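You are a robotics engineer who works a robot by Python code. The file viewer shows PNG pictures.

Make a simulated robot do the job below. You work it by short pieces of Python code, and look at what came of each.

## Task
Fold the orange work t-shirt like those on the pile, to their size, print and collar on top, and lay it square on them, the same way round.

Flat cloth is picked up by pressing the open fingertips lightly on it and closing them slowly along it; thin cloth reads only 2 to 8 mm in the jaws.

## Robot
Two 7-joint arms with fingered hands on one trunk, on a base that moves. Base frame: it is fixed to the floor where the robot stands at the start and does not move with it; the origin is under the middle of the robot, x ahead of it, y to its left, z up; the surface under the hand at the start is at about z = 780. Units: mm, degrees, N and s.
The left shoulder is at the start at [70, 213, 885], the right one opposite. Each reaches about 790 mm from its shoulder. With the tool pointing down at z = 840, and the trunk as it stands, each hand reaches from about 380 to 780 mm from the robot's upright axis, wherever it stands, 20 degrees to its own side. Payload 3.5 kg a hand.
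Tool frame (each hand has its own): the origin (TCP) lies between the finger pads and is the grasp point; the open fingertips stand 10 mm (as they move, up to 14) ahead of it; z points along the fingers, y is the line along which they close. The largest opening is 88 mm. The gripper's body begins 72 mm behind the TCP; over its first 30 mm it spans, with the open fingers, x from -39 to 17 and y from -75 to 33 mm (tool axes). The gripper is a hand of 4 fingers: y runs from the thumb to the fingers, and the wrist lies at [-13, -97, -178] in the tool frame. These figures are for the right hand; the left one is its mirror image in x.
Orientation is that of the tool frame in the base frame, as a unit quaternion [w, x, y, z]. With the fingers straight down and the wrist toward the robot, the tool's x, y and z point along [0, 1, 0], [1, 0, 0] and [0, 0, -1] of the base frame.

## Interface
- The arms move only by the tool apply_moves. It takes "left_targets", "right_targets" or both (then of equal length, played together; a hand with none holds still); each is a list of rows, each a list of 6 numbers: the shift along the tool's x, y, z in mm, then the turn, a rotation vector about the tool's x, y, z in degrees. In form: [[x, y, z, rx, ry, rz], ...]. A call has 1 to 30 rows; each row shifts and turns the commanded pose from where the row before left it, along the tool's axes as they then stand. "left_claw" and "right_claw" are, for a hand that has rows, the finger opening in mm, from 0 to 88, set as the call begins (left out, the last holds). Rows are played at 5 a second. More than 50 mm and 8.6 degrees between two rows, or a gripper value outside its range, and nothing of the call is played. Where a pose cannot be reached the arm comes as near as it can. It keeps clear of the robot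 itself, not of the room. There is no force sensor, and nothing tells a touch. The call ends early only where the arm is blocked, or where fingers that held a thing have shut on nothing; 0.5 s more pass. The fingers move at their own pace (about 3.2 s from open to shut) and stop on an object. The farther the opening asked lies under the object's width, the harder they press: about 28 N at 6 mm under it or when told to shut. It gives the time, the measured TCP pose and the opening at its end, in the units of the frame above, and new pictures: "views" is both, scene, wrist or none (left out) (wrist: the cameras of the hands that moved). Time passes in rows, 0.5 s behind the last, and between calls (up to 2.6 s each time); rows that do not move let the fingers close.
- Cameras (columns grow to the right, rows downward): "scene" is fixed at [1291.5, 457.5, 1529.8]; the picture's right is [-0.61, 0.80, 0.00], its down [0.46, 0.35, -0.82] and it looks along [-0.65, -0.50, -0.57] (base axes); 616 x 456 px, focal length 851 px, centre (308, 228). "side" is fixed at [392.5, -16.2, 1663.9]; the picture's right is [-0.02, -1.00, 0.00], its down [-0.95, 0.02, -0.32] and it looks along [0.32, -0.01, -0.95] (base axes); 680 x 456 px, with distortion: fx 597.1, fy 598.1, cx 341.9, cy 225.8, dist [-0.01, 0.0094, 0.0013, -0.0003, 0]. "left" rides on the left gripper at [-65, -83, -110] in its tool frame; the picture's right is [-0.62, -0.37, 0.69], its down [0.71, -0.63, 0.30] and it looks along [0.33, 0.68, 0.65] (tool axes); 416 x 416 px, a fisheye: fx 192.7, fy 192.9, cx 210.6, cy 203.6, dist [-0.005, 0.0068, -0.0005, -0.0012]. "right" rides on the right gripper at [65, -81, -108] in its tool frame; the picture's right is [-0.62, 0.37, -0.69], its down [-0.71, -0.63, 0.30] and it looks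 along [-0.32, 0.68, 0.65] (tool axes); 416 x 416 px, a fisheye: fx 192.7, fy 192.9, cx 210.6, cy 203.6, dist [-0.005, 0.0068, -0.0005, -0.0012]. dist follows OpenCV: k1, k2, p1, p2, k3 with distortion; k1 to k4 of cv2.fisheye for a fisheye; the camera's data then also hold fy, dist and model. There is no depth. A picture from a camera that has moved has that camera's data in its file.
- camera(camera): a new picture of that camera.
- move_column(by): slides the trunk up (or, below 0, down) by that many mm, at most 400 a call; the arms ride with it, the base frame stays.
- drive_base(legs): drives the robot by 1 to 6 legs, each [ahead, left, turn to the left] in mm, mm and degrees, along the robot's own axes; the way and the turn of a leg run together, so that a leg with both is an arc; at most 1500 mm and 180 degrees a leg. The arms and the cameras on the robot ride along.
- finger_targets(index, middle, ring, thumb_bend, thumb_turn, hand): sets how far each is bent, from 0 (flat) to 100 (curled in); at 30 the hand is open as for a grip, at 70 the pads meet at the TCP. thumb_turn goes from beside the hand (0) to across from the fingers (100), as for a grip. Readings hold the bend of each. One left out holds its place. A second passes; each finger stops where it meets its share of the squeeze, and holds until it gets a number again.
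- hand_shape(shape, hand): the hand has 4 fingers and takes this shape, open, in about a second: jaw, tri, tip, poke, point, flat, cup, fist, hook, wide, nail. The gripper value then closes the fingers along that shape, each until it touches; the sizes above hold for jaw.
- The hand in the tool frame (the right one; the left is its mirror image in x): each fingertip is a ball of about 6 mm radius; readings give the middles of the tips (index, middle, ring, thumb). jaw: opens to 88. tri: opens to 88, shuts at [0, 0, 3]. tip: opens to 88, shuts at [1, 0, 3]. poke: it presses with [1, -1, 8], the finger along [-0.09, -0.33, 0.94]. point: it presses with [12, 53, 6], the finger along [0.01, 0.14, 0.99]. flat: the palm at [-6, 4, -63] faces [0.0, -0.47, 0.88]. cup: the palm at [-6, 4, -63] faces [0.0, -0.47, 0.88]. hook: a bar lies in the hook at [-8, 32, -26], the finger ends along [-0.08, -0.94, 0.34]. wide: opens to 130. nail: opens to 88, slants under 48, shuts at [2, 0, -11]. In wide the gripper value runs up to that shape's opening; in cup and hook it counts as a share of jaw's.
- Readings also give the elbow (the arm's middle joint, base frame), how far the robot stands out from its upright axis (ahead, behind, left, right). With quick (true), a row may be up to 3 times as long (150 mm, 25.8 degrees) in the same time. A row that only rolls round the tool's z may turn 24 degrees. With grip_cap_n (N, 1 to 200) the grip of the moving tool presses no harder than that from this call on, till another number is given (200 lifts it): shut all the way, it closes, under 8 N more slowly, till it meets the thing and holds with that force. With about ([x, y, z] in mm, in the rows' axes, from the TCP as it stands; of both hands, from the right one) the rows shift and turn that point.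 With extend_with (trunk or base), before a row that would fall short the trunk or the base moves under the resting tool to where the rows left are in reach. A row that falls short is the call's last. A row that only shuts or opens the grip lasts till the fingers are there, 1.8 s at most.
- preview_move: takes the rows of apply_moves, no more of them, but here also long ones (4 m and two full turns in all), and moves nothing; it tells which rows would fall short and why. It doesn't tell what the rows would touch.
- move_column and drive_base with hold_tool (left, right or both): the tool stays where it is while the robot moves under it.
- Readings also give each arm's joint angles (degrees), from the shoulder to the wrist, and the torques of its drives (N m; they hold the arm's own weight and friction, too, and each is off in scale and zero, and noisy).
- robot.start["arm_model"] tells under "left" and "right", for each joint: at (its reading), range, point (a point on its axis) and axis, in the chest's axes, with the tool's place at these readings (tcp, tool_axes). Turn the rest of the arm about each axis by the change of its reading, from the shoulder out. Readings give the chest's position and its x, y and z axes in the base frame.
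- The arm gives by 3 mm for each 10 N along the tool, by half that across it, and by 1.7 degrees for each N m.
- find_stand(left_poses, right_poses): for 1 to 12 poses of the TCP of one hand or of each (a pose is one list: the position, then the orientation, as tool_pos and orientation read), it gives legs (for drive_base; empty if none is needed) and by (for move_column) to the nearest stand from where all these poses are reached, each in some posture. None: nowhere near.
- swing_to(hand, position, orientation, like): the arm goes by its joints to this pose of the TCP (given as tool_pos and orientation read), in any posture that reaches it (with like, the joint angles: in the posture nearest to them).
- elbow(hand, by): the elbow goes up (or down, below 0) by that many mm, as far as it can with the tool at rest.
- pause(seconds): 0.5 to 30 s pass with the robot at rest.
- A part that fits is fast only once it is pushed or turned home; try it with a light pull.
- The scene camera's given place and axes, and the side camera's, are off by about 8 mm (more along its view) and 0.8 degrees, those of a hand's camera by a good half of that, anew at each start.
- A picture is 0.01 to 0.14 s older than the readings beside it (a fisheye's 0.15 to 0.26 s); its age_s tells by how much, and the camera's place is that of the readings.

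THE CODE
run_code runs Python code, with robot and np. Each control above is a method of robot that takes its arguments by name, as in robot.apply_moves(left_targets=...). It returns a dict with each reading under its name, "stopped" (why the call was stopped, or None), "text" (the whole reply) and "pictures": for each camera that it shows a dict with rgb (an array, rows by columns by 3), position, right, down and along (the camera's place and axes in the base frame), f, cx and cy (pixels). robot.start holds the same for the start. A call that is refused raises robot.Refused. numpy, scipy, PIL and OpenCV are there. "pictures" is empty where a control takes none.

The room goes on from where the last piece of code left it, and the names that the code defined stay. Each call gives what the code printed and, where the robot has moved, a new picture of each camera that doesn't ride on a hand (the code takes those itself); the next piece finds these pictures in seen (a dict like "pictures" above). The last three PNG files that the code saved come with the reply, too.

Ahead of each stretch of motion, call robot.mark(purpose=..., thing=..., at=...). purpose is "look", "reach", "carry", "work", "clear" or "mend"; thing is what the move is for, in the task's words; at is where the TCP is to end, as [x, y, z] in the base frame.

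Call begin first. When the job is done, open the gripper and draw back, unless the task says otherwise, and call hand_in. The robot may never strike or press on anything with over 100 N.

Request:
begin()

```text
The code runs in /workdir/runs/start0.
time_s: 0.0
left_tool_pos: [426.6, 187.0, 1042.9]
left_orientation: [0.004, 0.706, 0.708, 0.001]
left_opening: 87.6
left_shape: jaw
left_bend: [30.0, 30.0, 30.0, 30.0, 97.0]
left_fingertips: [[-4.9, 48.9, 1.9], [9.2, 50.0, 2.5], [23.1, 50.4, 0.4], [0.2, -49.5, 1.1]]
left_joint angles: [169.9, 27.9, 59.6, 89.5, 83.0, -36.7, -35.8]
left_joint torques: [6.72, -2.4, 2.51, -3.51, -0.52, 0.36, 0.02]
left_elbow: [131.9, 329.0, 1150.9]
right_tool_pos: [512.5, -224.8, 1053.7]
right_orientation: [0.001, 0.707, 0.708, 0.003]
right_opening: 87.6
right_shape: jaw
right_bend: [30.0, 30.0, 30.0, 30.0, 97.0]
right_fingertips: [[5.9, 49.3, 1.7], [-8.9, 49.7, 3.3], [-23.4, 50.3, 0.4], [1.1, -49.4, 1.3]]
right_joint angles: [160.8, -13.7, -48.2, 65.3, -74.9, -42.5, 44.8]
right_joint torques: [9.77, 0.14, -3.18, -4.31, 0.53, 0.44, 0.02]
right_elbow: [184.0, -164.1, 1153.9]
trunk travel left (down, up): [-448.0, 392.0]
robot x, y, heading: [-5.6, 0.5, 0.2]
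stands out: [580.0, 260.0, 410.0, 340.0]
chest position: [2.0, 0.1, 885.0]
chest axes: [[1.0, 0.0, -0.0023], [0.0, 1.0, -0.0003], [0.0023, 0.0003, 1.0]]
at 0 s; pictures: scene, side
```

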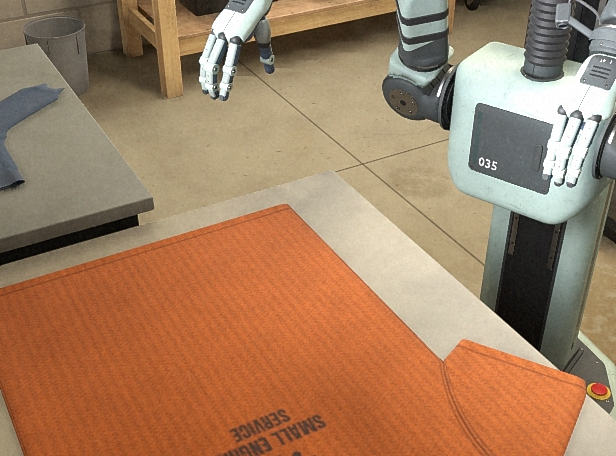

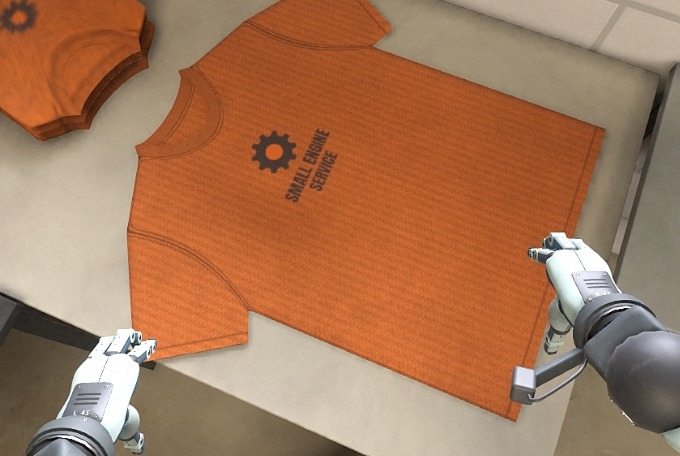

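```python
from PIL import Image
import cv2, json
print(robot.start.keys())
print({k:v for k,v in robot.start.items() if k not in('pictures','text')})
P={}
for c in ['scene','side','left','right']:
    r=robot.camera(camera=c)
    p=r['pictures'][c]; P[c]=p
    print(c,{k:v for k,v in p.items() if k!='rgb'})
Image.fromarray(P['side']['rgb']).resize((1360,912),Image.LANCZOS).save('side.png')
Image.fromarray(P['left']['rgb']).resize((832,832),Image.LANCZOS).save('left.png')
Image.fromarray(P['right']['rgb']).resize((832,832),Image.LANCZOS).save('right.png')
```

```text
dict_keys(['stopped', 'text', 'time_s', 'left_tool_pos', 'left_orientation', 'left_opening', 'left_shape', 'left_bend', 'left_fingertips', 'left_joint angles', 'left_joint torques', 'left_elbow', 'right_tool_pos', 'right_orientation', 'right_opening', 'right_shape', 'right_bend', 'right_fingertips', 'right_joint angles', 'right_joint torques', 'right_elbow', 'trunk travel left (down, up)', 'robot x, y, heading', 'stands out', 'chest position', 'chest axes', 'pictures', 'arm_model'])
{'stopped': None, 'time_s': 0.0, 'left_tool_pos': [426.6, 187.0, 1042.9], 'left_orientation': [0.004, 0.706, 0.708, 0.001], 'left_opening': 87.6, 'left_shape': 'jaw', 'left_bend': [30.0, 30.0, 30.0, 30.0, 97.0], 'left_fingertips': [[-4.9, 48.9, 1.9], [9.2, 50.0, 2.5], [23.1, 50.4, 0.4], [0.2, -49.5, 1.1]], 'left_joint angles': [169.9, 27.9, 59.6, 89.5, 83.0, -36.7, -35.8], 'left_joint torques': [6.72, -2.4, 2.51, -3.51, -0.52, 0.36, 0.02], 'left_elbow': [131.9, 329.0, 1150.9], 'right_tool_pos': [512.5, -224.8, 1053.7], 'right_orientation': [0.001, 0.707, 0.708, 0.003], 'right_opening': 87.6, 'right_shape': 'jaw', 'right_bend': [30.0, 30.0, 30.0, 30.0, 97.0], 'right_fingertips': [[5.9, 49.3, 1.7], [-8.9, 49.7, 3.3], [-23.4, 50.3,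 0.4], [1.1, -49.4, 1.3]], 'right_joint angles': [160.8, -13.7, -48.2, 65.3, -74.9, -42.5, 44.8], 'right_joint torques': [9.77, 0.14, -3.18, -4.31, 0.53, 0.44, 0.02], 'right_elbow': [184.0, -164.1, 1153.9], 'trunk travel left (down, up)': [-448.0, 392.0], 'robot x, y, heading': [-5.6, 0.5, 0.2], 'stands out': [580.0, 260.0, 410.0, 340.0], 'chest position': [2.0, 0.1, 885.0], 'chest axes': [[1.0, 0.0, -0.0023], [0.0, 1.0, -0.0003], [0.0023, 0.0003, 1.0]], 'arm_model': {'left': {'at': [169.93, 27.87, 59.61, 89.54, 83.0, -36.67, -35.81], 'range': [[-66.0, 170.0], [-23.0, 147.0], [-147.0, 147.0], [2.0, 144.0], [-84.0, 84.0], [-115.0, 115.0], [-172.0, 172.0]], 'point': [[67.9, 145.1, 0.4], [67.9, 212.6, 0.4], [81.4, 254.0, 77.5], [129.4, 328.5, 266.3], [259.8, 174.0, 361.6], [322.8, 199.4, 337.0], [356.5, 199.4, 293.5]], 'axis': [[0.0, -1.0, -0.0003], [-0.985, -0.0001, 0.1725], [-0.1525, -0.4673, -0.8709], [0.8088, 0.4473, -0.3817], [0.148, 0.4733, 0.8684], [0.4663, -0.8077, 0.3608], [-0.6112, 0.0007, 0.7915]], 'slides': [False, False, False, False, False, False, False], 'tcp': [421.9, 186.5, 160.4], 'tool_axes': [[-0.004, 1.0, -0.004], [0.9999, 0.004, 0.0118], [0.0118, -0.0039, -0.9999]]}, 'right': {'at': [160.78, -13.68, -48.21, 65.31, -74.86, -42.54, 44.79], 'range': [[-66.0, 170.0], [-23.0, 147.0], [-147.0, 147.0], [2.0, 144.0], [-84.0, 84.0], [-115.0, 115.0], [-172.0, 172.0]], 'point': [[67.9, -145.7, 0.3], [67.9, -213.1, 0.3], [96.1, -192.2, 81.6], [181.6, -164.4, 269.7], [349.4, -273.4, 369.1], [409.3, -238.8, 348.1], [442.8, -238.6, 304.5]], 'axis': [[0.0, -1.0, -0.0003], [0.945, 0.0001, -0.327], [0.3177, 0.2362, 0.9183], [0.6531, 0.6476, -0.3925], [-0.0016, -0.5172, -0.8558], [0.5604, -0.7093, 0.4276], [0.6091, 0.0032, -0.7931]], 'slides': [False, False, False, False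, False, False, False], 'tcp': [507.8, -225.6, 171.2], 'tool_axes': [[-0.0024, 1.0, 0.0022], [1.0, 0.0023, 0.0092], [0.0092, 0.0022, -1.0]]}}}
scene {'position': array([1291.5,  457.5, 1529.8]), 'right': array([-0.6062,  0.7953,  0.    ]), 'down': array([ 0.4569,  0.3483, -0.8185]), 'along': array([-0.651 , -0.4962, -0.5745]), 'f': 850.9, 'cx': 308.0, 'cy': 228.0, 'age_s': 0.098}
side {'position': array([ 392.5,  -16.2, 1663.9]), 'right': array([-0.024 , -0.9997,  0.    ]), 'down': array([-0.9473,  0.0228, -0.3195]), 'along': array([ 0.3194, -0.0077, -0.9476]), 'f': 597.1, 'cx': 341.9, 'cy': 225.8, 'fy': 598.1, 'dist': array([-0.01  ,  0.0094,  0.0013, -0.0003,  0.    ]), 'model': 'radial', 'age_s': 0.071}
left {'position': array([ 342.5,  122.4, 1153.7]), 'right': array([-0.361 , -0.625 , -0.6922]), 'down': array([-0.6311,  0.7102, -0.3121]), 'along': array([ 0.6866,  0.3242, -0.6507]), 'f': 192.7, 'cx': 210.6, 'cy': 203.6, 'fy': 192.9, 'dist': array([-0.005 ,  0.0068, -0.0005, -0.0012]), 'model': 'fisheye', 'age_s': 0.201}
right {'position': array([ 431.5, -159.5, 1161.3]), 'right': array([ 0.3672, -0.6197,  0.6937]), 'down': array([-0.6266, -0.7159, -0.308 ]), 'along': array([ 0.6875, -0.3215, -0.6512]), 'f': 192.7, 'cx': 210.6, 'cy': 203.6, 'fy': 192.9, 'dist': array([-0.005 ,  0.0068, -0.0005, -0.0012]), 'model': 'fisheye', 'age_s': 0.172}
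at 0 s; pictures: side.png, left.png, right.png
```

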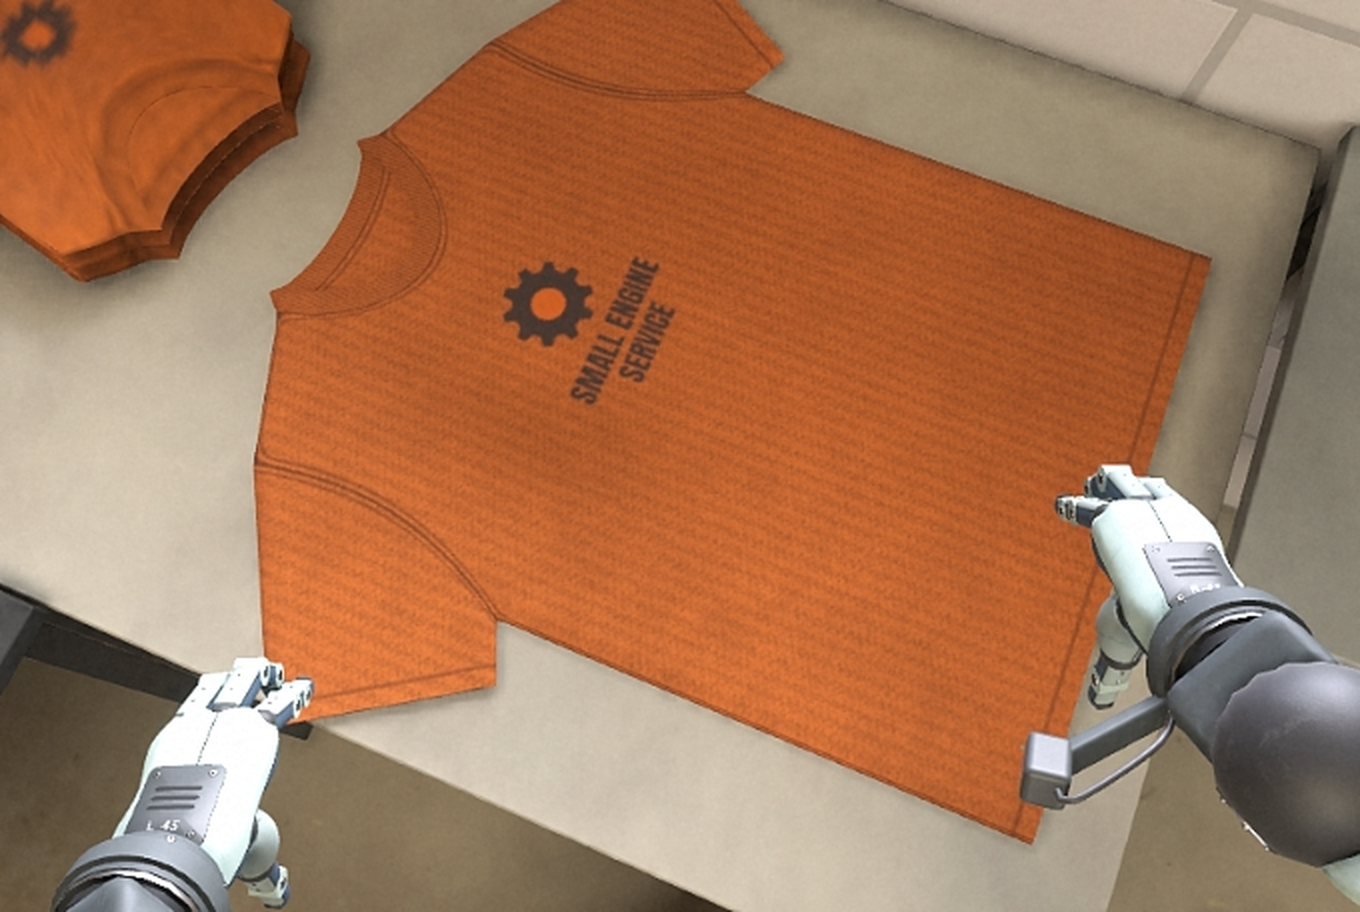

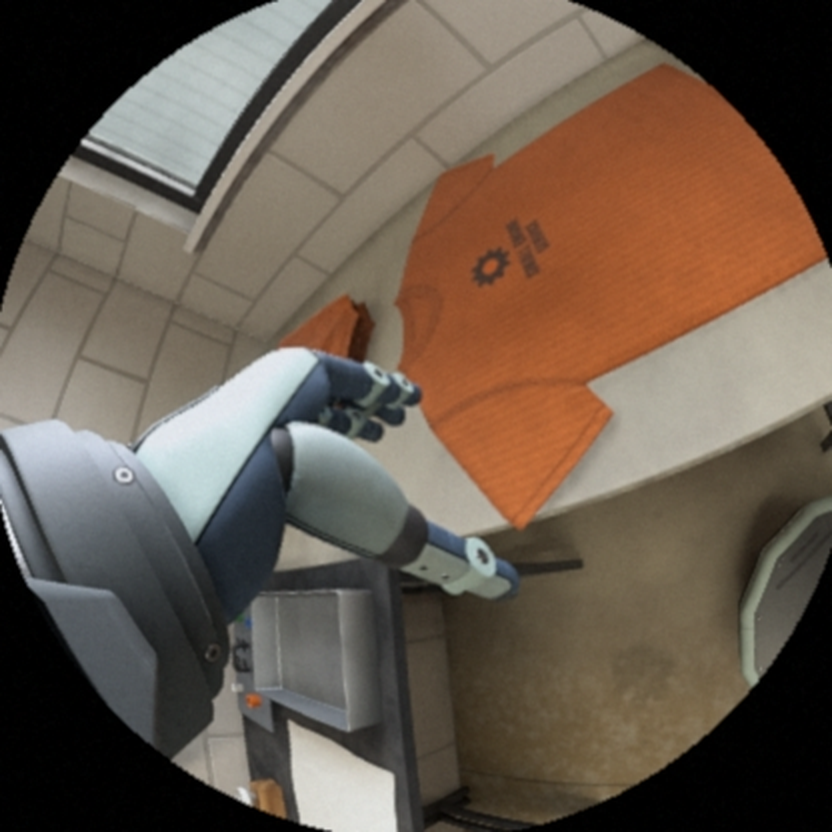

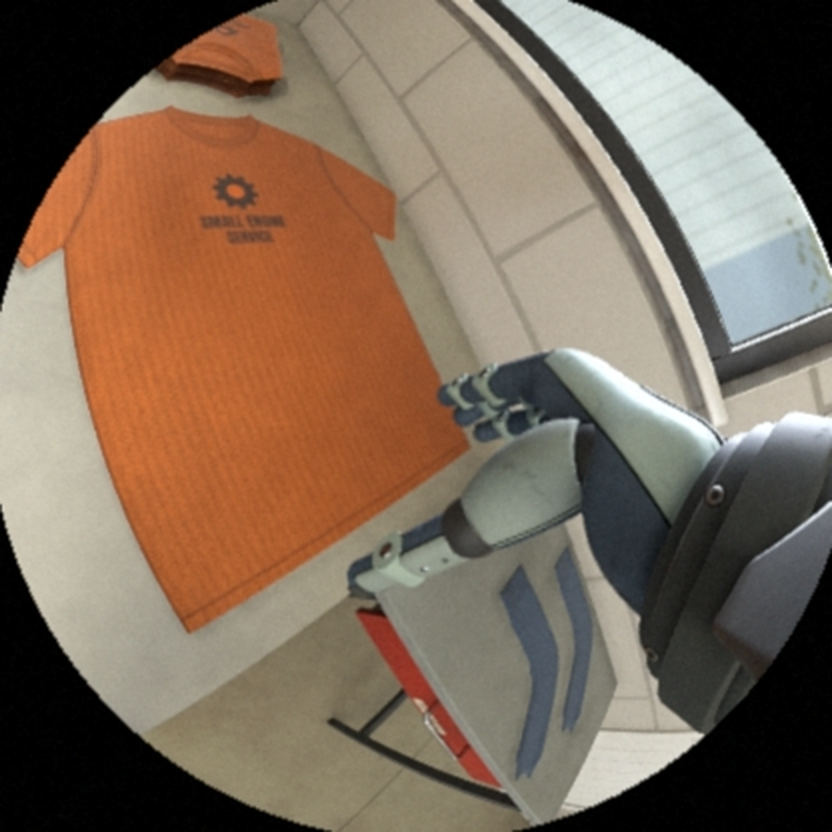

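```python
def proj(p,X):
    X=np.asarray(X,float); d=X-np.asarray(p['position'])
    x=d@np.asarray(p['right']); y=d@np.asarray(p['down']); z=d@np.asarray(p['along'])
    fx=p['f']; fy=p.get('fy',fx); m=p.get('model')
    if m=='fisheye':
        r=np.hypot(x,y); th=np.arctan2(r,z); k=p['dist']
        td=th*(1+k[0]*th**2+k[1]*th**4+k[2]*th**6+k[3]*th**8)
        s=td/np.maximum(r,1e-9); u=fx*x*s+p['cx']; v=fy*y*s+p['cy']
        bad=th>1.3
    else:
        zz=np.where(z>1,z,1); a=x/zz;b=y/zz
        if m=='radial':
            k=p['dist']; r2=a*a+b*b; s=1+k[0]*r2+k[1]*r2*r2+k[4]*r2**3
            a,b=a*s+2*k[2]*a*b+k[3]*(r2+2*a*a), b*s+k[2]*(r2+2*b*b)+2*k[3]*a*b
        u=fx*a+p['cx']; v=fy*b+p['cy']; bad=z<=1
    return np.stack([np.where(bad,-1e4,u),np.where(bad,-1e4,v)],-1)
def ray(p,uv):
    uv=np.asarray(uv,float).reshape(-1,1,2)
    K=np.array([[p['f'],0,p['cx']],[0,p.get('fy',p['f']),p['cy']],[0,0,1]])
    m=p.get('model')
    if m=='fisheye':
        a=(uv[:,0,0]-p['cx'])/p['f']; b=(uv[:,0,1]-p['cy'])/p['fy']; td=np.hypot(a,b); th=td.copy(); k=p['dist']
        for i in range(10): th=td/(1+k[0]*th**2+k[1]*th**4+k[2]*th**6+k[3]*th**8)
        n=np.stack([np.sin(th)*a/td,np.sin(th)*b/td,np.cos(th)],-1)
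    else:
        n=cv2.undistortPoints(uv,K,np.asarray(p.get('dist',np.zeros(5)),float))[:,0]
        n=np.c_[n,np.ones(len(n))]
    d=n@np.array([p['right'],p['down'],p['along']])
    return d/np.linalg.norm(d,axis=1,keepdims=True)
def back(p,uv,z=780):
    d=ray(p,uv); o=np.asarray(p['position'])
    return o+d*((z-o[2])/d[:,2])[:,None]
def tri(obs):
    A=np.zeros((3,3));b=np.zeros(3)
    for p,uv in obs:
        d=ray(p,uv)[0]; M=np.eye(3)-np.outer(d,d); A+=M; b+=M@np.asarray(p['position'])
    X=np.linalg.solve(A,b)
    return X,[np.round(proj(p,X)-uv,1) for p,uv in obs]
def top(p,x0=200,x1=1500,y0=-600,y1=1000,z=780,s=1.0,grid=100):
    xs=np.arange(x1,x0,-1/s); ys=np.arange(y1,y0,-1/s)
    Y,X=np.meshgrid(ys,xs); uv=proj(p,np.stack([X,Y,np.full_like(X,z)],-1)).astype(np.float32)
    im=cv2.remap(p['rgb'],uv[...,0],uv[...,1],cv2.INTER_CUBIC)
    im=np.ascontiguousarray(im)
    if grid:
        ov=im.copy()
        for x in range(int(np.ceil(x0/grid))*grid,x1+1,grid):
            r=int((x1-x)*s); cv2.line(ov,(0,r),(im.shape[1],r),(0,255,255),1); cv2.putText(im,str(x),(2,r-2),0,0.4,(255,255,255),1)
        for y in range(int(np.ceil(y0/grid))*grid,y1+1,grid):
            c=int((y1-y)*s); cv2.line(ov,(c,0),(c,im.shape[0]),(0,255,255),1); cv2.putText(im,str(y),(c+2,12),0,0.4,(255,255,255),1)
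        im=cv2.addWeighted(im,0.75,ov,0.25,0)
    return im
def save(im,n): Image.fromarray(im).save(n)
for c in ['side','right','left']:
    save(top(P[c],s=0.8),f't_{c}.png')
```

```text
at 0 s; pictures: t_side.png, t_right.png, t_left.png
```

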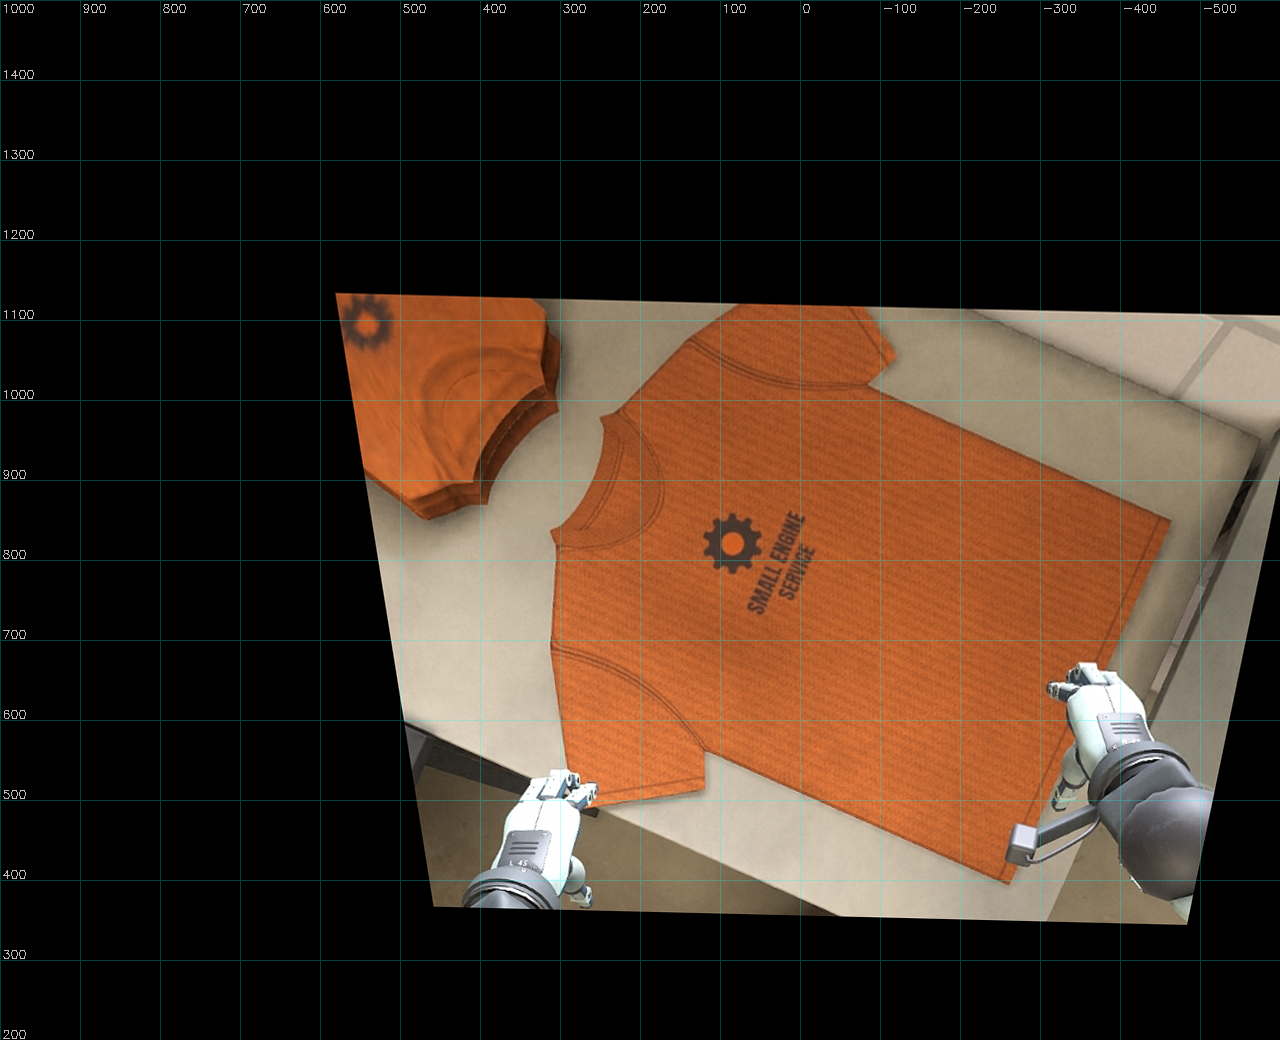

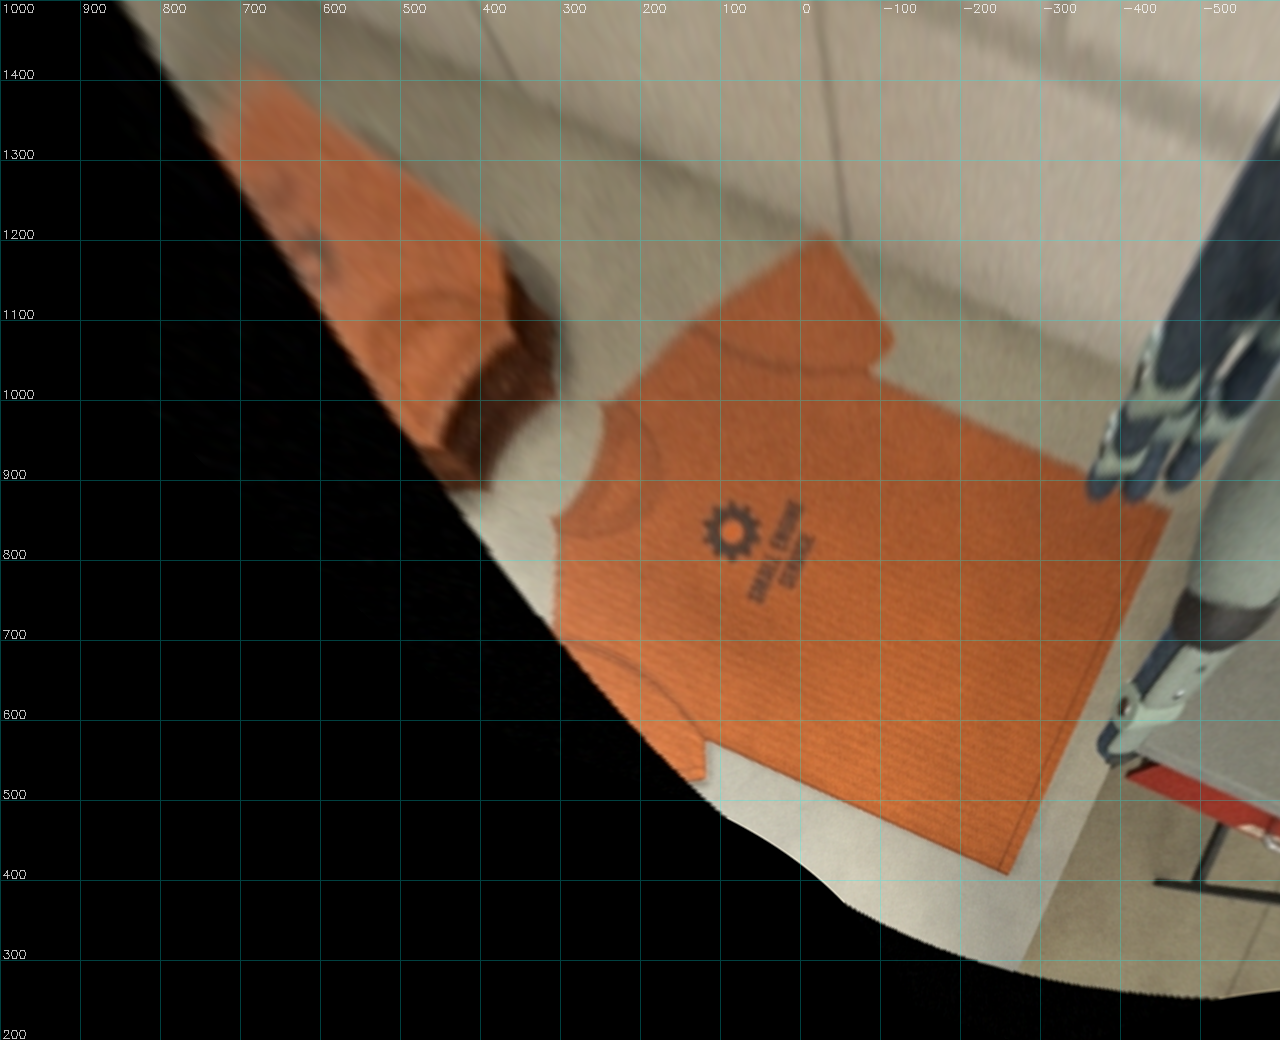

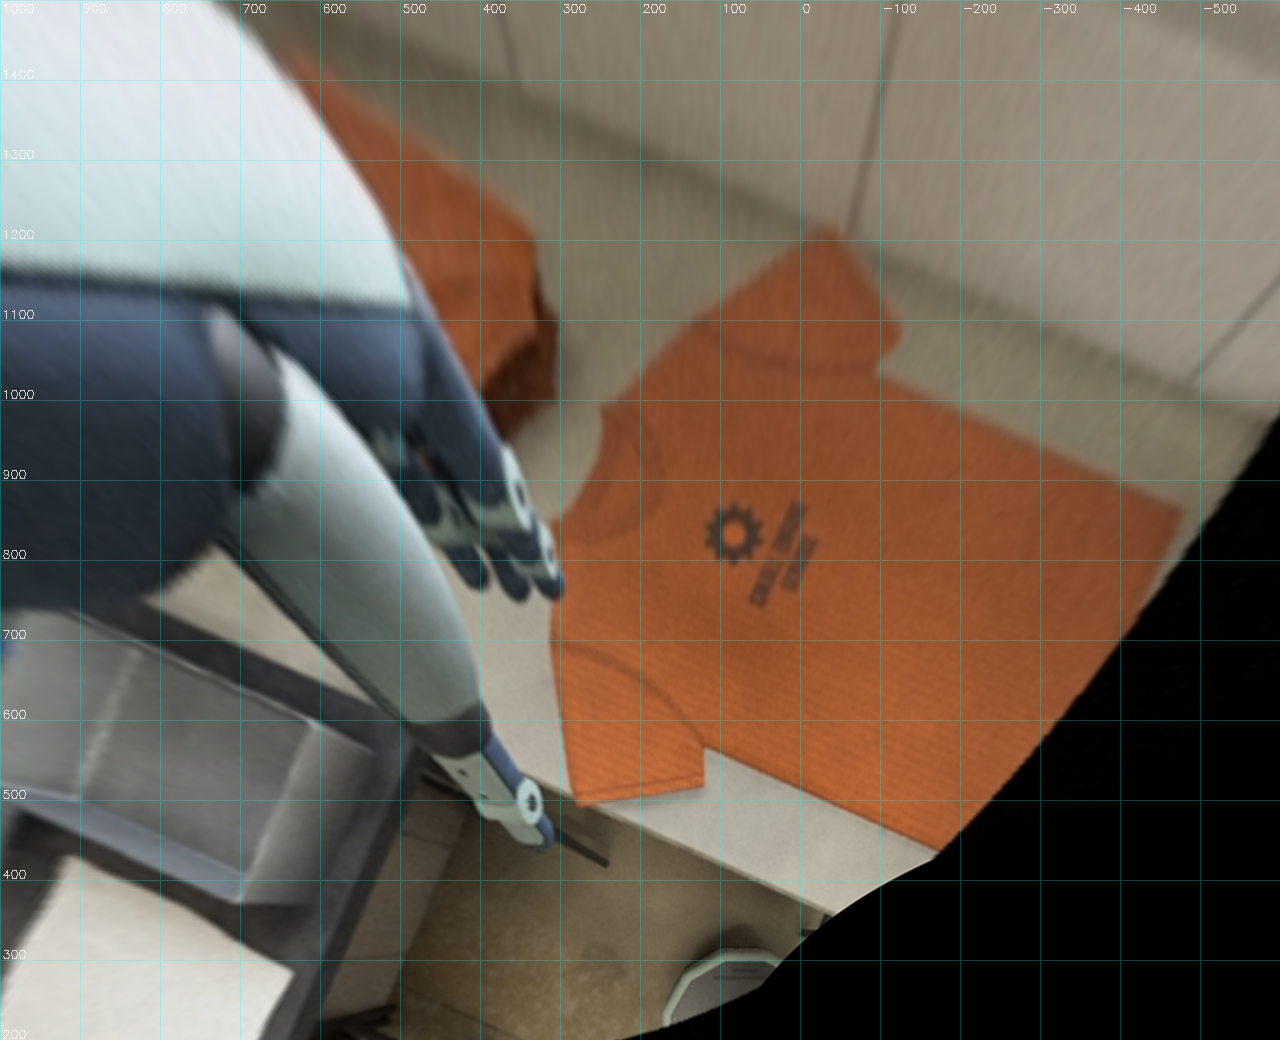

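```python
def crop(p,x0,y0,x1,y1,s,n,g=10):
    im=np.array(Image.fromarray(p['rgb'][y0:y1,x0:x1]).resize(((x1-x0)*s,(y1-y0)*s),Image.BICUBIC))
    for x in range((x0//g+1)*g,x1,g):
        c=int((x-x0+.5)*s); cv2.line(im,(c,0),(c,6),(255,255,0),1)
        if x%(2*g)==0: cv2.putText(im,str(x),(c-10,18),0,0.4,(255,255,0),1)
    for y in range((y0//g+1)*g,y1,g):
        c=int((y-y0+.5)*s); cv2.line(im,(0,c),(6,c),(255,255,0),1)
        if y%(2*g)==0: cv2.putText(im,str(y),(8,c+4),0,0.4,(255,255,0),1)
    save(im,n)
# average several frames to cut the grain
def avg(c,n=6):
    ps=[robot.camera(camera=c)['pictures'][c] for i in range(n)]
    p=dict(ps[-1]); p['rgb']=np.mean([q['rgb'] for q in ps],0).round().astype(np.uint8); return p
for c in P: P[c]=avg(c)
P0=dict(P)
crop(P['right'],60,0,200,90,8,'a.png')
crop(P['left'],100,230,416,416,4,'b.png')
crop(P['scene'],0,0,616,456,2,'c.png',20)
```

```text
at 0 s; pictures: a.png, b.png, c.png
```

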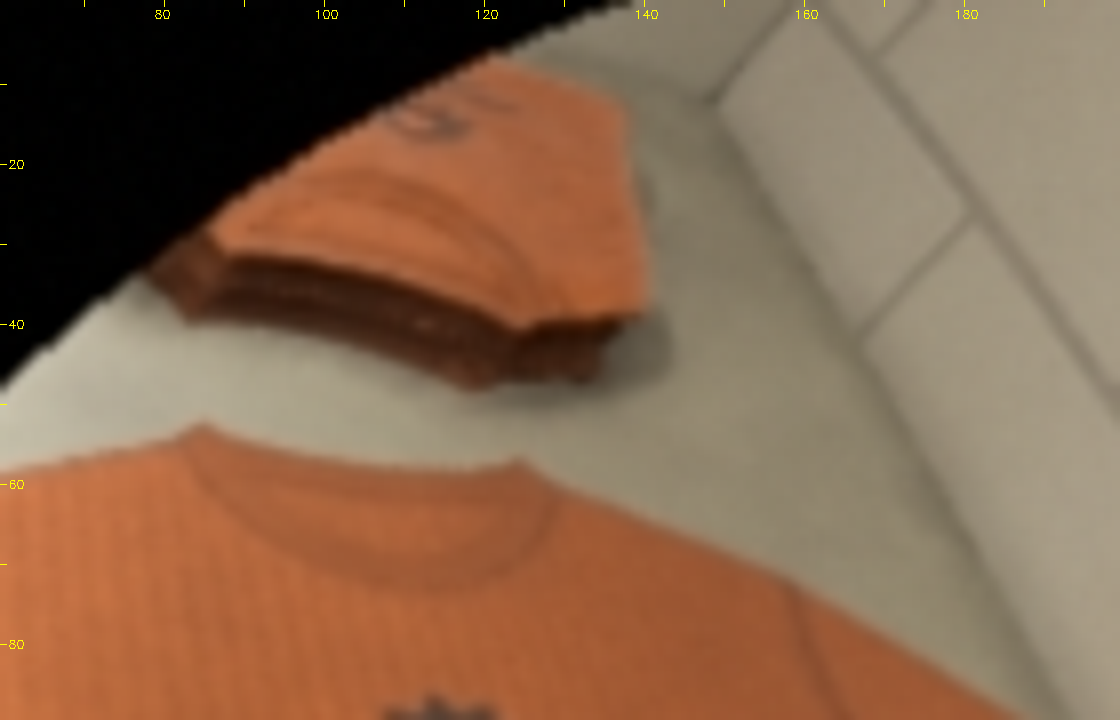

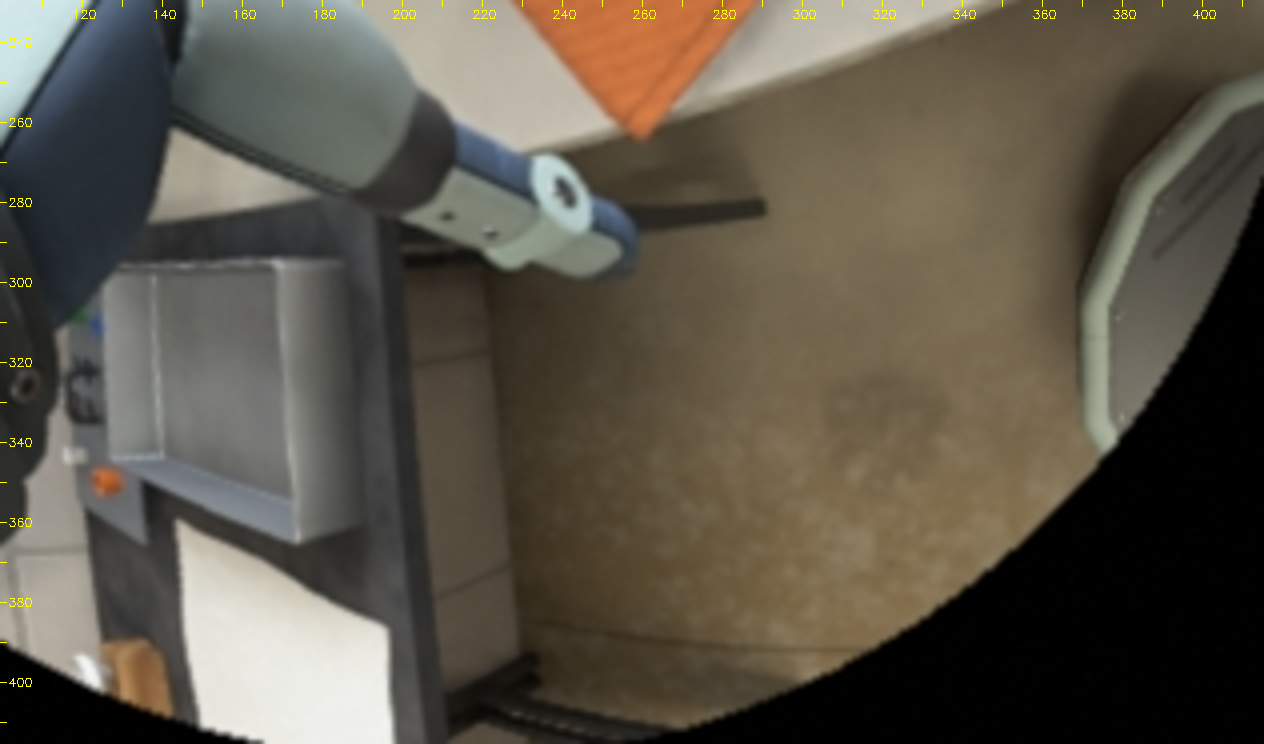

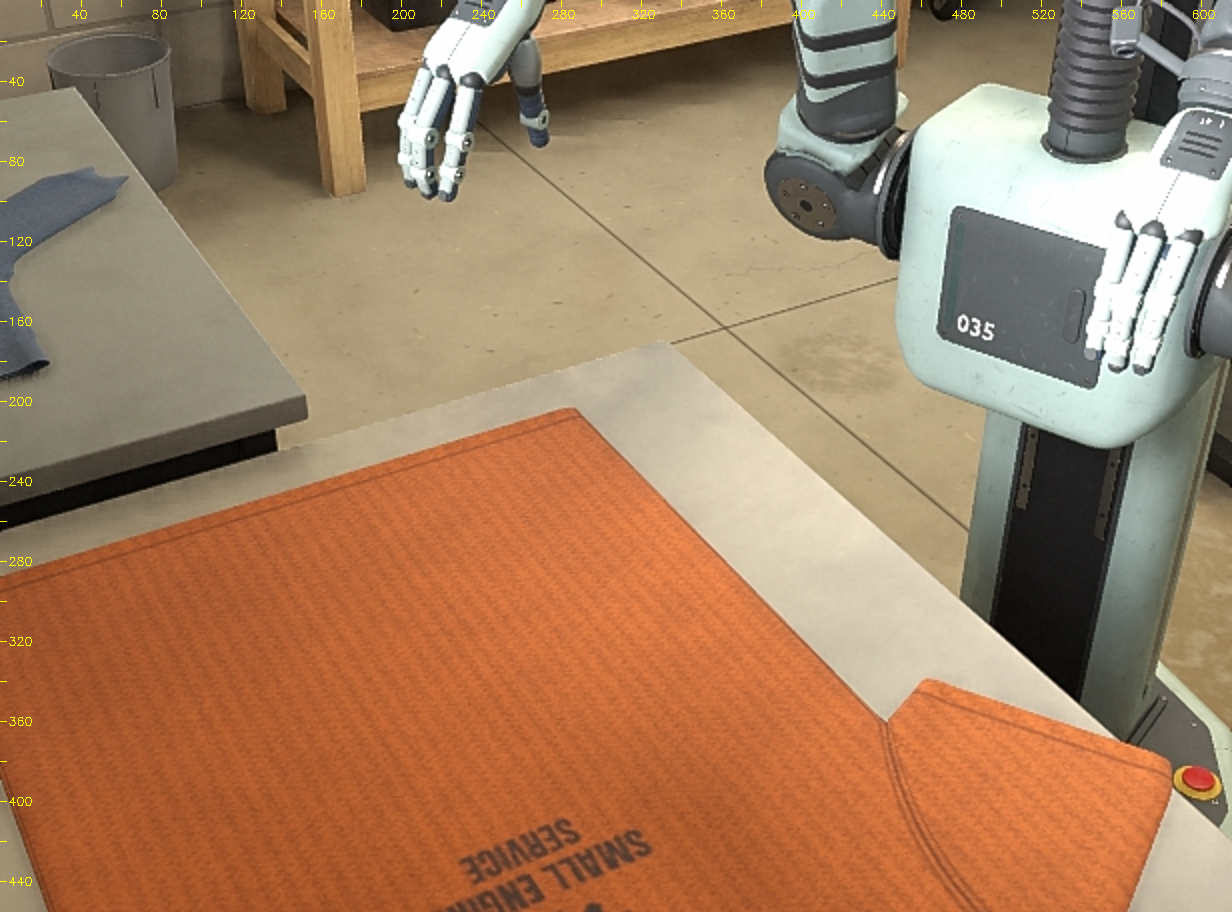

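```python
from scipy.spatial.transform import Rotation as Rot
from scipy.optimize import least_squares
def q2R(q): return Rot.from_quat([q[1],q[2],q[3],q[0]]).as_matrix()
def R2q(R):
    q=Rot.from_matrix(R).as_quat(); return [float(q[3]),float(q[0]),float(q[1]),float(q[2])]
h=lambda x,y:((x+.5)/2-.5,(y+.5)/2-.5)
OBS={'side':dict(hn=h(1032,843),hf=h(1211,259),an=h(497,619),sn=h(495,686),af=h(748,93),sf=h(784,59),g=h(548,304),cn=h(271,292),cf=h(358,142)),
'scene':dict(hn=h(574,407),an=h(887,720),sn=h(927,678),tn=h(1172,763)),
'left':dict(g=h(491,267),an=h(587,382),sn=h(613,412),tn=h(521,530),hf=h(667,64),af=h(493,168),sf=h(494,154),cf=h(394,301)),
'right':dict(g=h(235,191),hn=h(189,633),hf=h(470,447),an=h(64,245),sn=h(28,269),cn=(85,52),cf=(124.5,56.3),af=h(373,232),sf=h(394,241))}
S=robot.start
def tips(r,hd): return np.array(r[hd+'_tool_pos'])+np.array(r[hd+'_fingertips'])@q2R(r[hd+'_orientation']).T
tr,tl=tips(S,'right'),tips(S,'left')
print(proj(P['scene'],tr)*2,proj(P['scene'],tl)*2,proj(P['side'],tr)*2,proj(P['side'],tl)*2)
ANC=[('scene',tr[0],h(447,192)),('scene',tr[1],h(429,189)),('scene',tr[2],h(412,181)),('scene',tr[3],h(540,138)),('scene',tl[2],h(1141,366)),('scene',tl[1],h(1117,364)),('scene',tl[0],h(1092,352))]
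names=sorted({k for o in OBS.values() for k in o}); cams=list(OBS)
def adj(p,d):
    q=dict(p); R=Rot.from_rotvec(np.radians(d[3:])).as_matrix()
    q['position']=np.asarray(p['position'])+d[:3]
    for k in('right','down','along'): q[k]=R@np.asarray(p[k])
    return q
def res(x):
    z=x[0]; D=x[1:25].reshape(4,6); pts=x[25:].reshape(-1,2); r=[]
    C={c:adj(P0[c],D[i]) for i,c in enumerate(cams)}
    for i,c in enumerate(cams):
        k=1 if c in('side','scene') else 0.6
        r+=list(D[i,:3]/(6*k))+list(D[i,3:]/(0.6*k))
        for n,uv in OBS[c].items(): r+=list((proj(C[c],[*pts[names.index(n)],z])-uv)/0.8)
    for c,X,uv in ANC: r+=list((proj(C[c],X)-uv)/4)
    return np.array(r)
x0=np.r_[780,np.zeros(24),np.concatenate([[back(P0[c],OBS[c][n])[0,:2] for c in cams if n in OBS[c]][0] for n in names])]
sol=least_squares(res,x0); x=sol.x
cov=np.linalg.inv(sol.jac.T@sol.jac)
print('z',x[0],np.sqrt(cov[0,0]),'rms',np.sqrt(np.mean(sol.fun**2)))
DC={c:x[1:25].reshape(4,6)[i] for i,c in enumerate(cams)}
for c in cams: print(c,DC[c].round(2))
PT={n:x[25:].reshape(-1,2)[i] for i,n in enumerate(names)}
for n in names: print(n,PT[n].round(1))
C0={c:adj(P0[c],DC[c]) for c in cams}
print('bench corner',tri([(C0['side'],h(32,601)),(C0['left'],(197,281))]))
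print('pile collar far tip',tri([(C0['side'],h(283,101)),(C0['right'],(124.5,41))]))
print('pile collar near tip',tri([(C0['side'],h(163,230)),(C0['right'],(87.5,31.5))]))
print('pile gear',tri([(C0['side'],h(37,33)),(C0['right'],(112.5,14.2))]))
print('right table corner',back(C0['scene'],h(666,340),x[0]))
print('foot',back(C0['left'],(291,281.5),15),back(C0['side'],h(310,732),15), back(C0['left'],(222,293),15))
print('base',back(C0['left'],[(369,308),(379,274),(404,252),(371,338)],250))
```

```text
[[466.14406941 176.60011792]
 [448.51454602 173.01781721]
 [430.85364097 163.31401104]
 [557.43107113 123.84179533]] [[1110.75707509  332.34420004]
 [1133.7147843   342.10902786]
 [1158.12251909  347.17116544]
 [1187.55486276  266.84031222]] [[1056.59901372  508.96752908]
 [1083.16754125  508.40602   ]
 [1111.8486557   505.21601333]
 [1090.33267213  696.91864257]] [[294.83376612 694.42391438]
 [268.03107155 693.16031717]
 [239.70846741 692.62972079]
 [268.82586487 898.85431643]]
z 788.8383076052528 3.052454291145615 rms 0.6230271952219489
side [-0.13 -0.18 -0.36  0.35 -0.08  0.09]
scene [-4.87 -2.26  2.63 -0.17  0.16 -0.49]
left [1.92 3.17 0.65 0.12 0.22 0.25]
right [-8.48  3.85  5.27  0.23  0.44  0.31]
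af [1014.1  -79.2]
an [562.  123.2]
cf [974.1 252.9]
cn [834.3 315.1]
g [817.3  89.7]
hf [ 843.8 -451.9]
hn [ 396.4 -253.5]
sf [1048.4 -112.4]
sn [513.1 124.1]
tn [489.4 279.8]
bench corner (array([590.2387133 , 497.02380526, 748.47248087]), [array([-2.4,  1.7]), array([ 0.5, -1.2])])
pile collar far tip (array([991.24517819, 307.36142344, 824.54125868]), [array([ 0.1, -0. ]), array([-0.,  0.])])
pile collar near tip (array([873.17864022, 393.73229514, 823.23857305]), [array([-0.3,  0.5]), array([0.2, 0. ])])
pile gear (array([1055.29555669,  512.97470213,  838.4579239 ]), [array([ 0.6, -0.6]), array([-0.3, -0. ])])
right table corner [[ 267.73449669 -255.69296486  788.83830761]]
foot [[570.2766312  488.78366407  15.        ]] [[564.20426664 496.53710549  15.        ]] [[801.31902579 986.66918703  15.        ]]
base [[193.5756748  191.19976721 250.        ]
 [280.46707143  75.78902363 250.        ]
 [266.13372359 -65.16704413 250.        ]
 [ 71.24182398 250.83799993 250.        ]]
at 0 s; pictures: none, as the robot has not moved
```

```python
TH=np.radians(-24.15); U=np.array([np.cos(TH),np.sin(TH),0]); V=np.array([-np.sin(TH),np.cos(TH),0]); Z=np.array([0,0,1.])
RT=np.stack([U,V,Z],1)
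def T2B(p): return np.asarray(p,float)@RT.T
def B2T(p): return np.asarray(p,float)@RT
def topT(p,u0=250,u1=1150,v0=-200,v1=1200,z=787,s=1.0,grid=100):
    us=np.arange(u1,u0,-1/s); vs=np.arange(v1,v0,-1/s)
    Vv,Uu=np.meshgrid(vs,us); uv=proj(p,T2B(np.stack([Uu,Vv,np.full_like(Uu,z)],-1))).astype(np.float32)
    im=np.ascontiguousarray(cv2.remap(p['rgb'],uv[...,0],uv[...,1],cv2.INTER_CUBIC))
    if grid:
        ov=im.copy()
        for x in range(int(np.ceil(u0/grid))*grid,u1+1,grid):
            r=int((u1-x)*s); cv2.line(ov,(0,r),(im.shape[1],r),(0,255,255),1); cv2.putText(im,str(x),(2,r-2),0,0.4,(255,255,255),1)
        for y in range(int(np.ceil(v0/grid))*grid,v1+1,grid):
            c=int((v1-y)*s); cv2.line(ov,(c,0),(c,im.shape[0]),(0,255,255),1); cv2.putText(im,str(y),(c+2,12),0,0.4,(255,255,255),1)
        im=cv2.addWeighted(im,0.8,ov,0.2,0)
    return im
save(topT(C0['side']),'a.png')
save(np.hstack([topT(C0[c],500,1100,620,1200,z=828,s=1.0,grid=50) for c in('side','right','left')]),'b.png')
save(topT(C0['left'],-400,1150,-200,1500,z=750,s=0.7),'c.png')
for n in names: print(n,B2T([*PT[n],0]).round(0))
```

```text
af [958. 343.   0.]
an [462. 342.   0.]
cf [785. 629.   0.]
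cn [632. 629.   0.]
g [709. 416.   0.]
hf [955. -67.   0.]
hn [465. -69.   0.]
sf [1003.  326.    0.]
sn [417. 323.   0.]
tn [332. 456.   0.]
at 0 s; pictures: a.png, b.png, c.png
```

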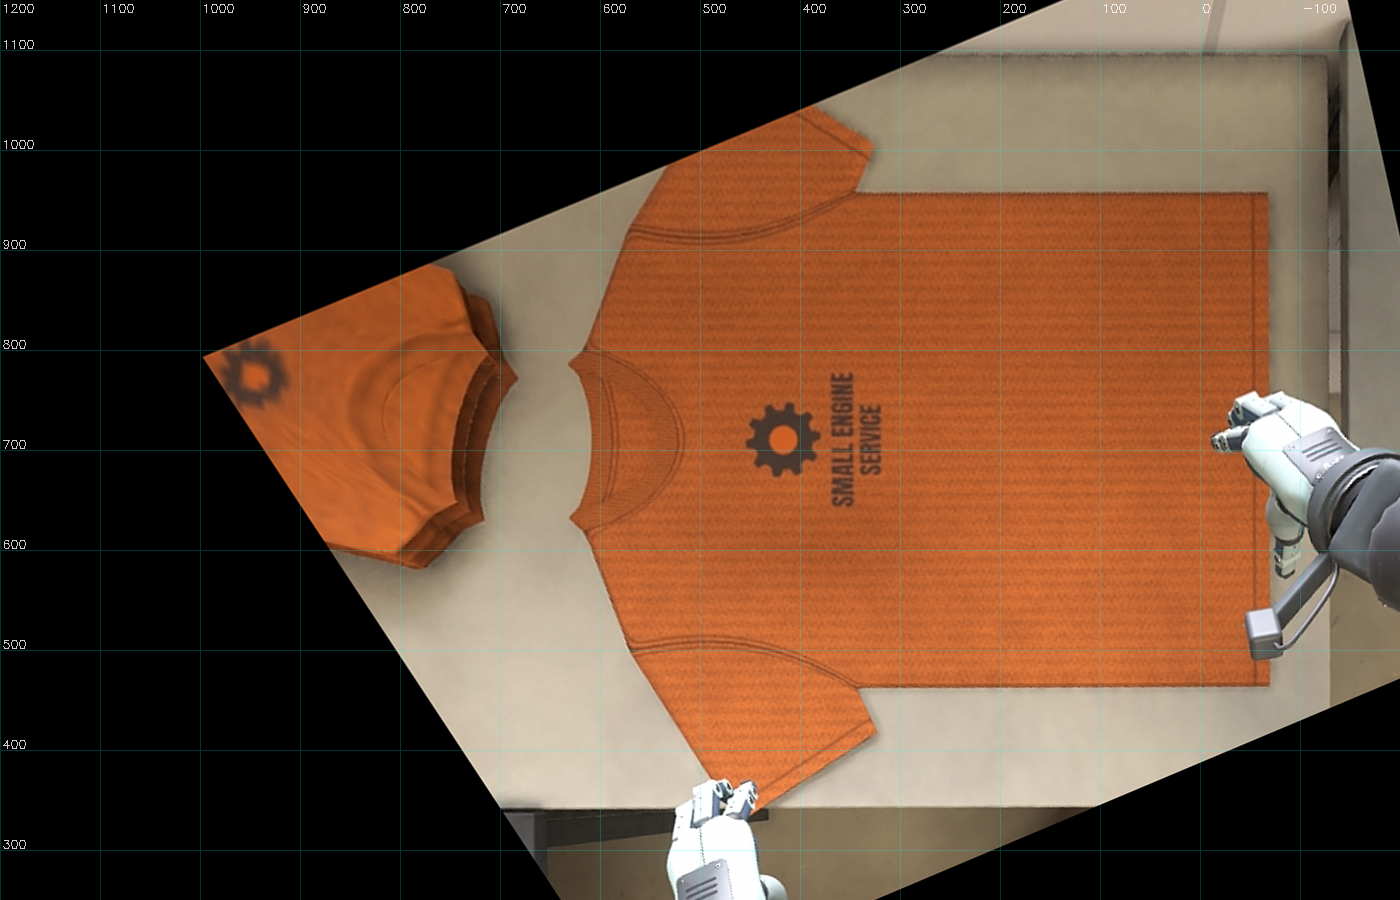

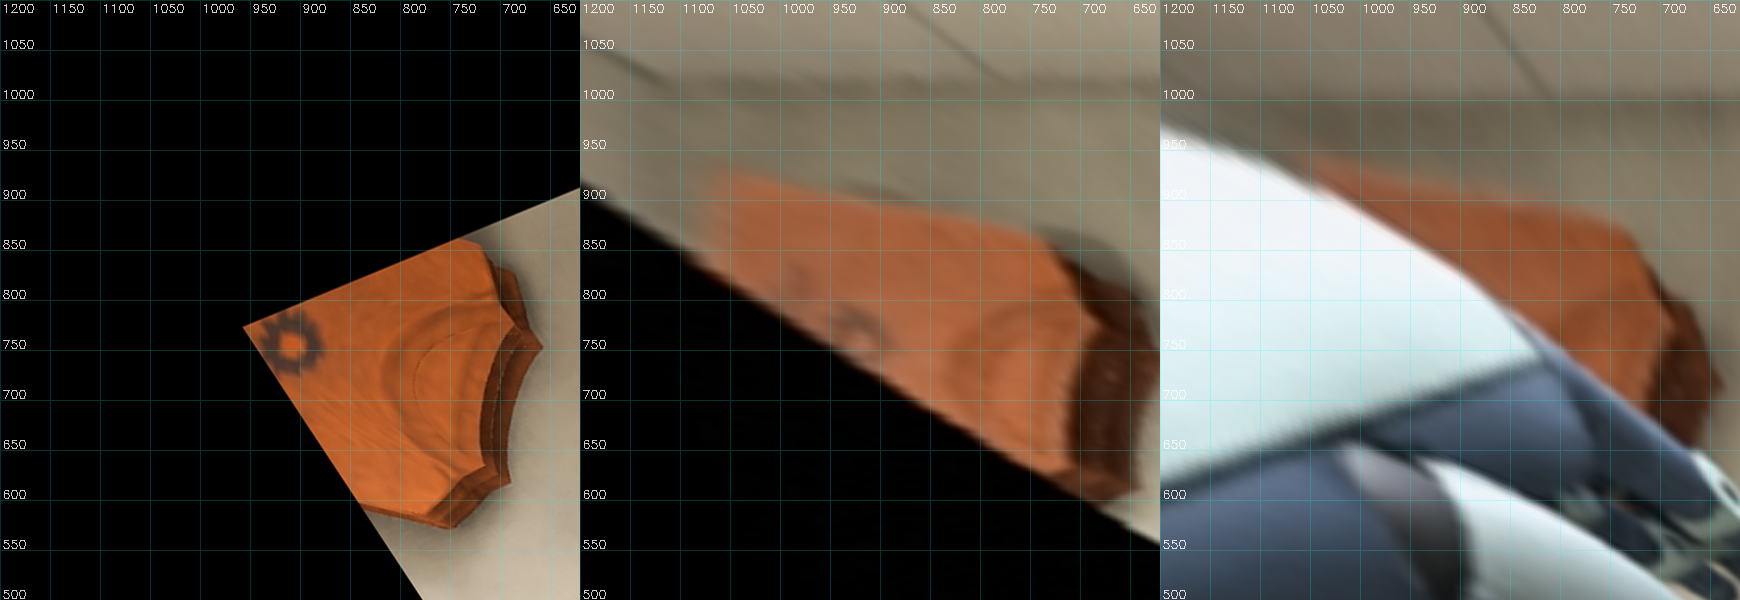

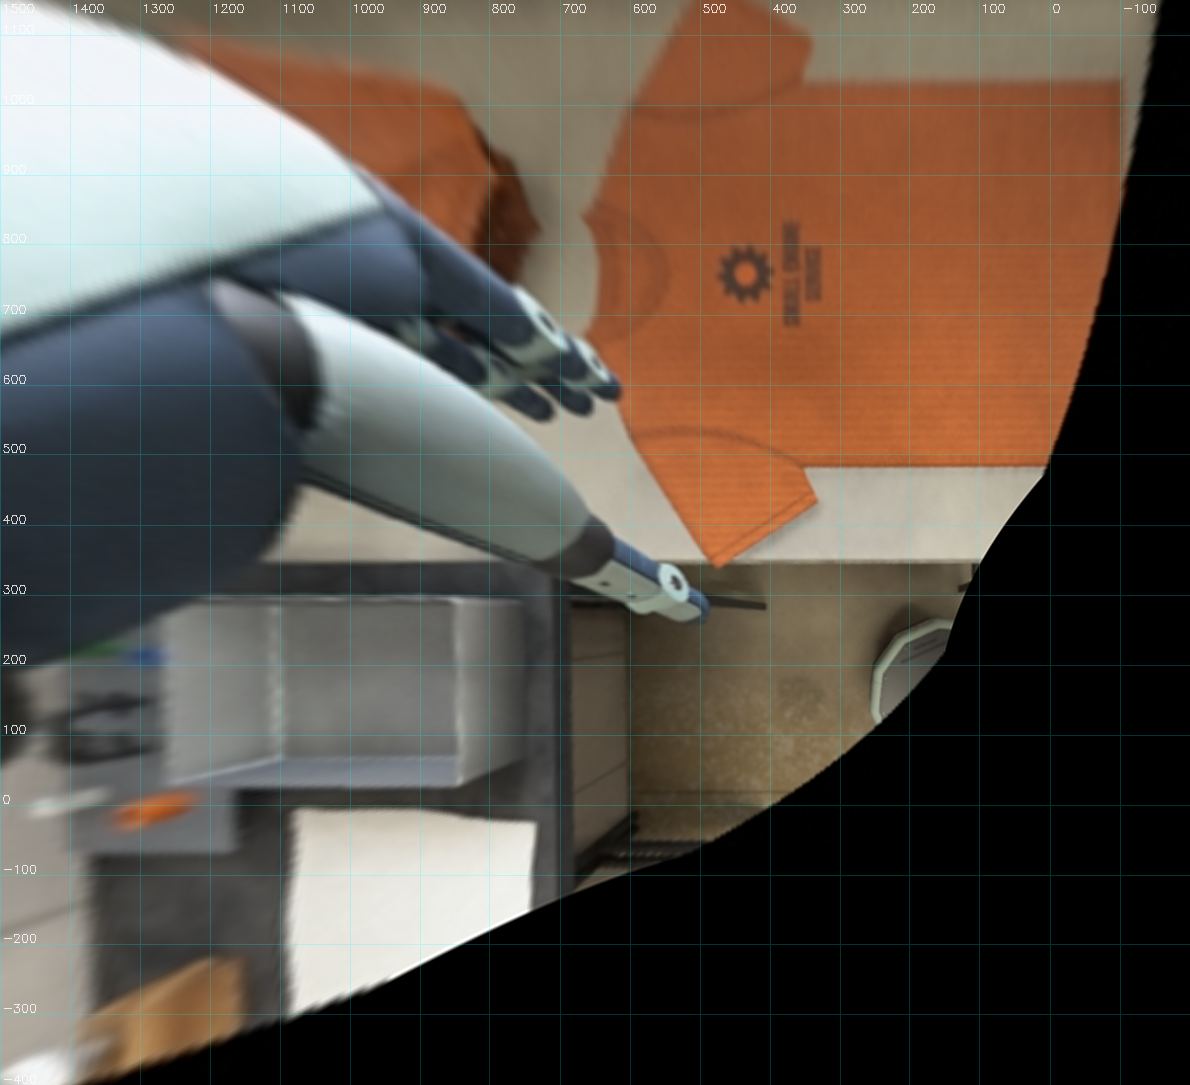

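```python
Ps=avg('side',12); Pc=avg('scene',12)
crop(Ps,0,0,240,180,6,'a.png')
crop(Pc,400,300,616,456,6,'b.png')
crop(Ps,200,280,400,400,7,'c.png')
```

```text
at 0 s; pictures: a.png, b.png, c.png
```

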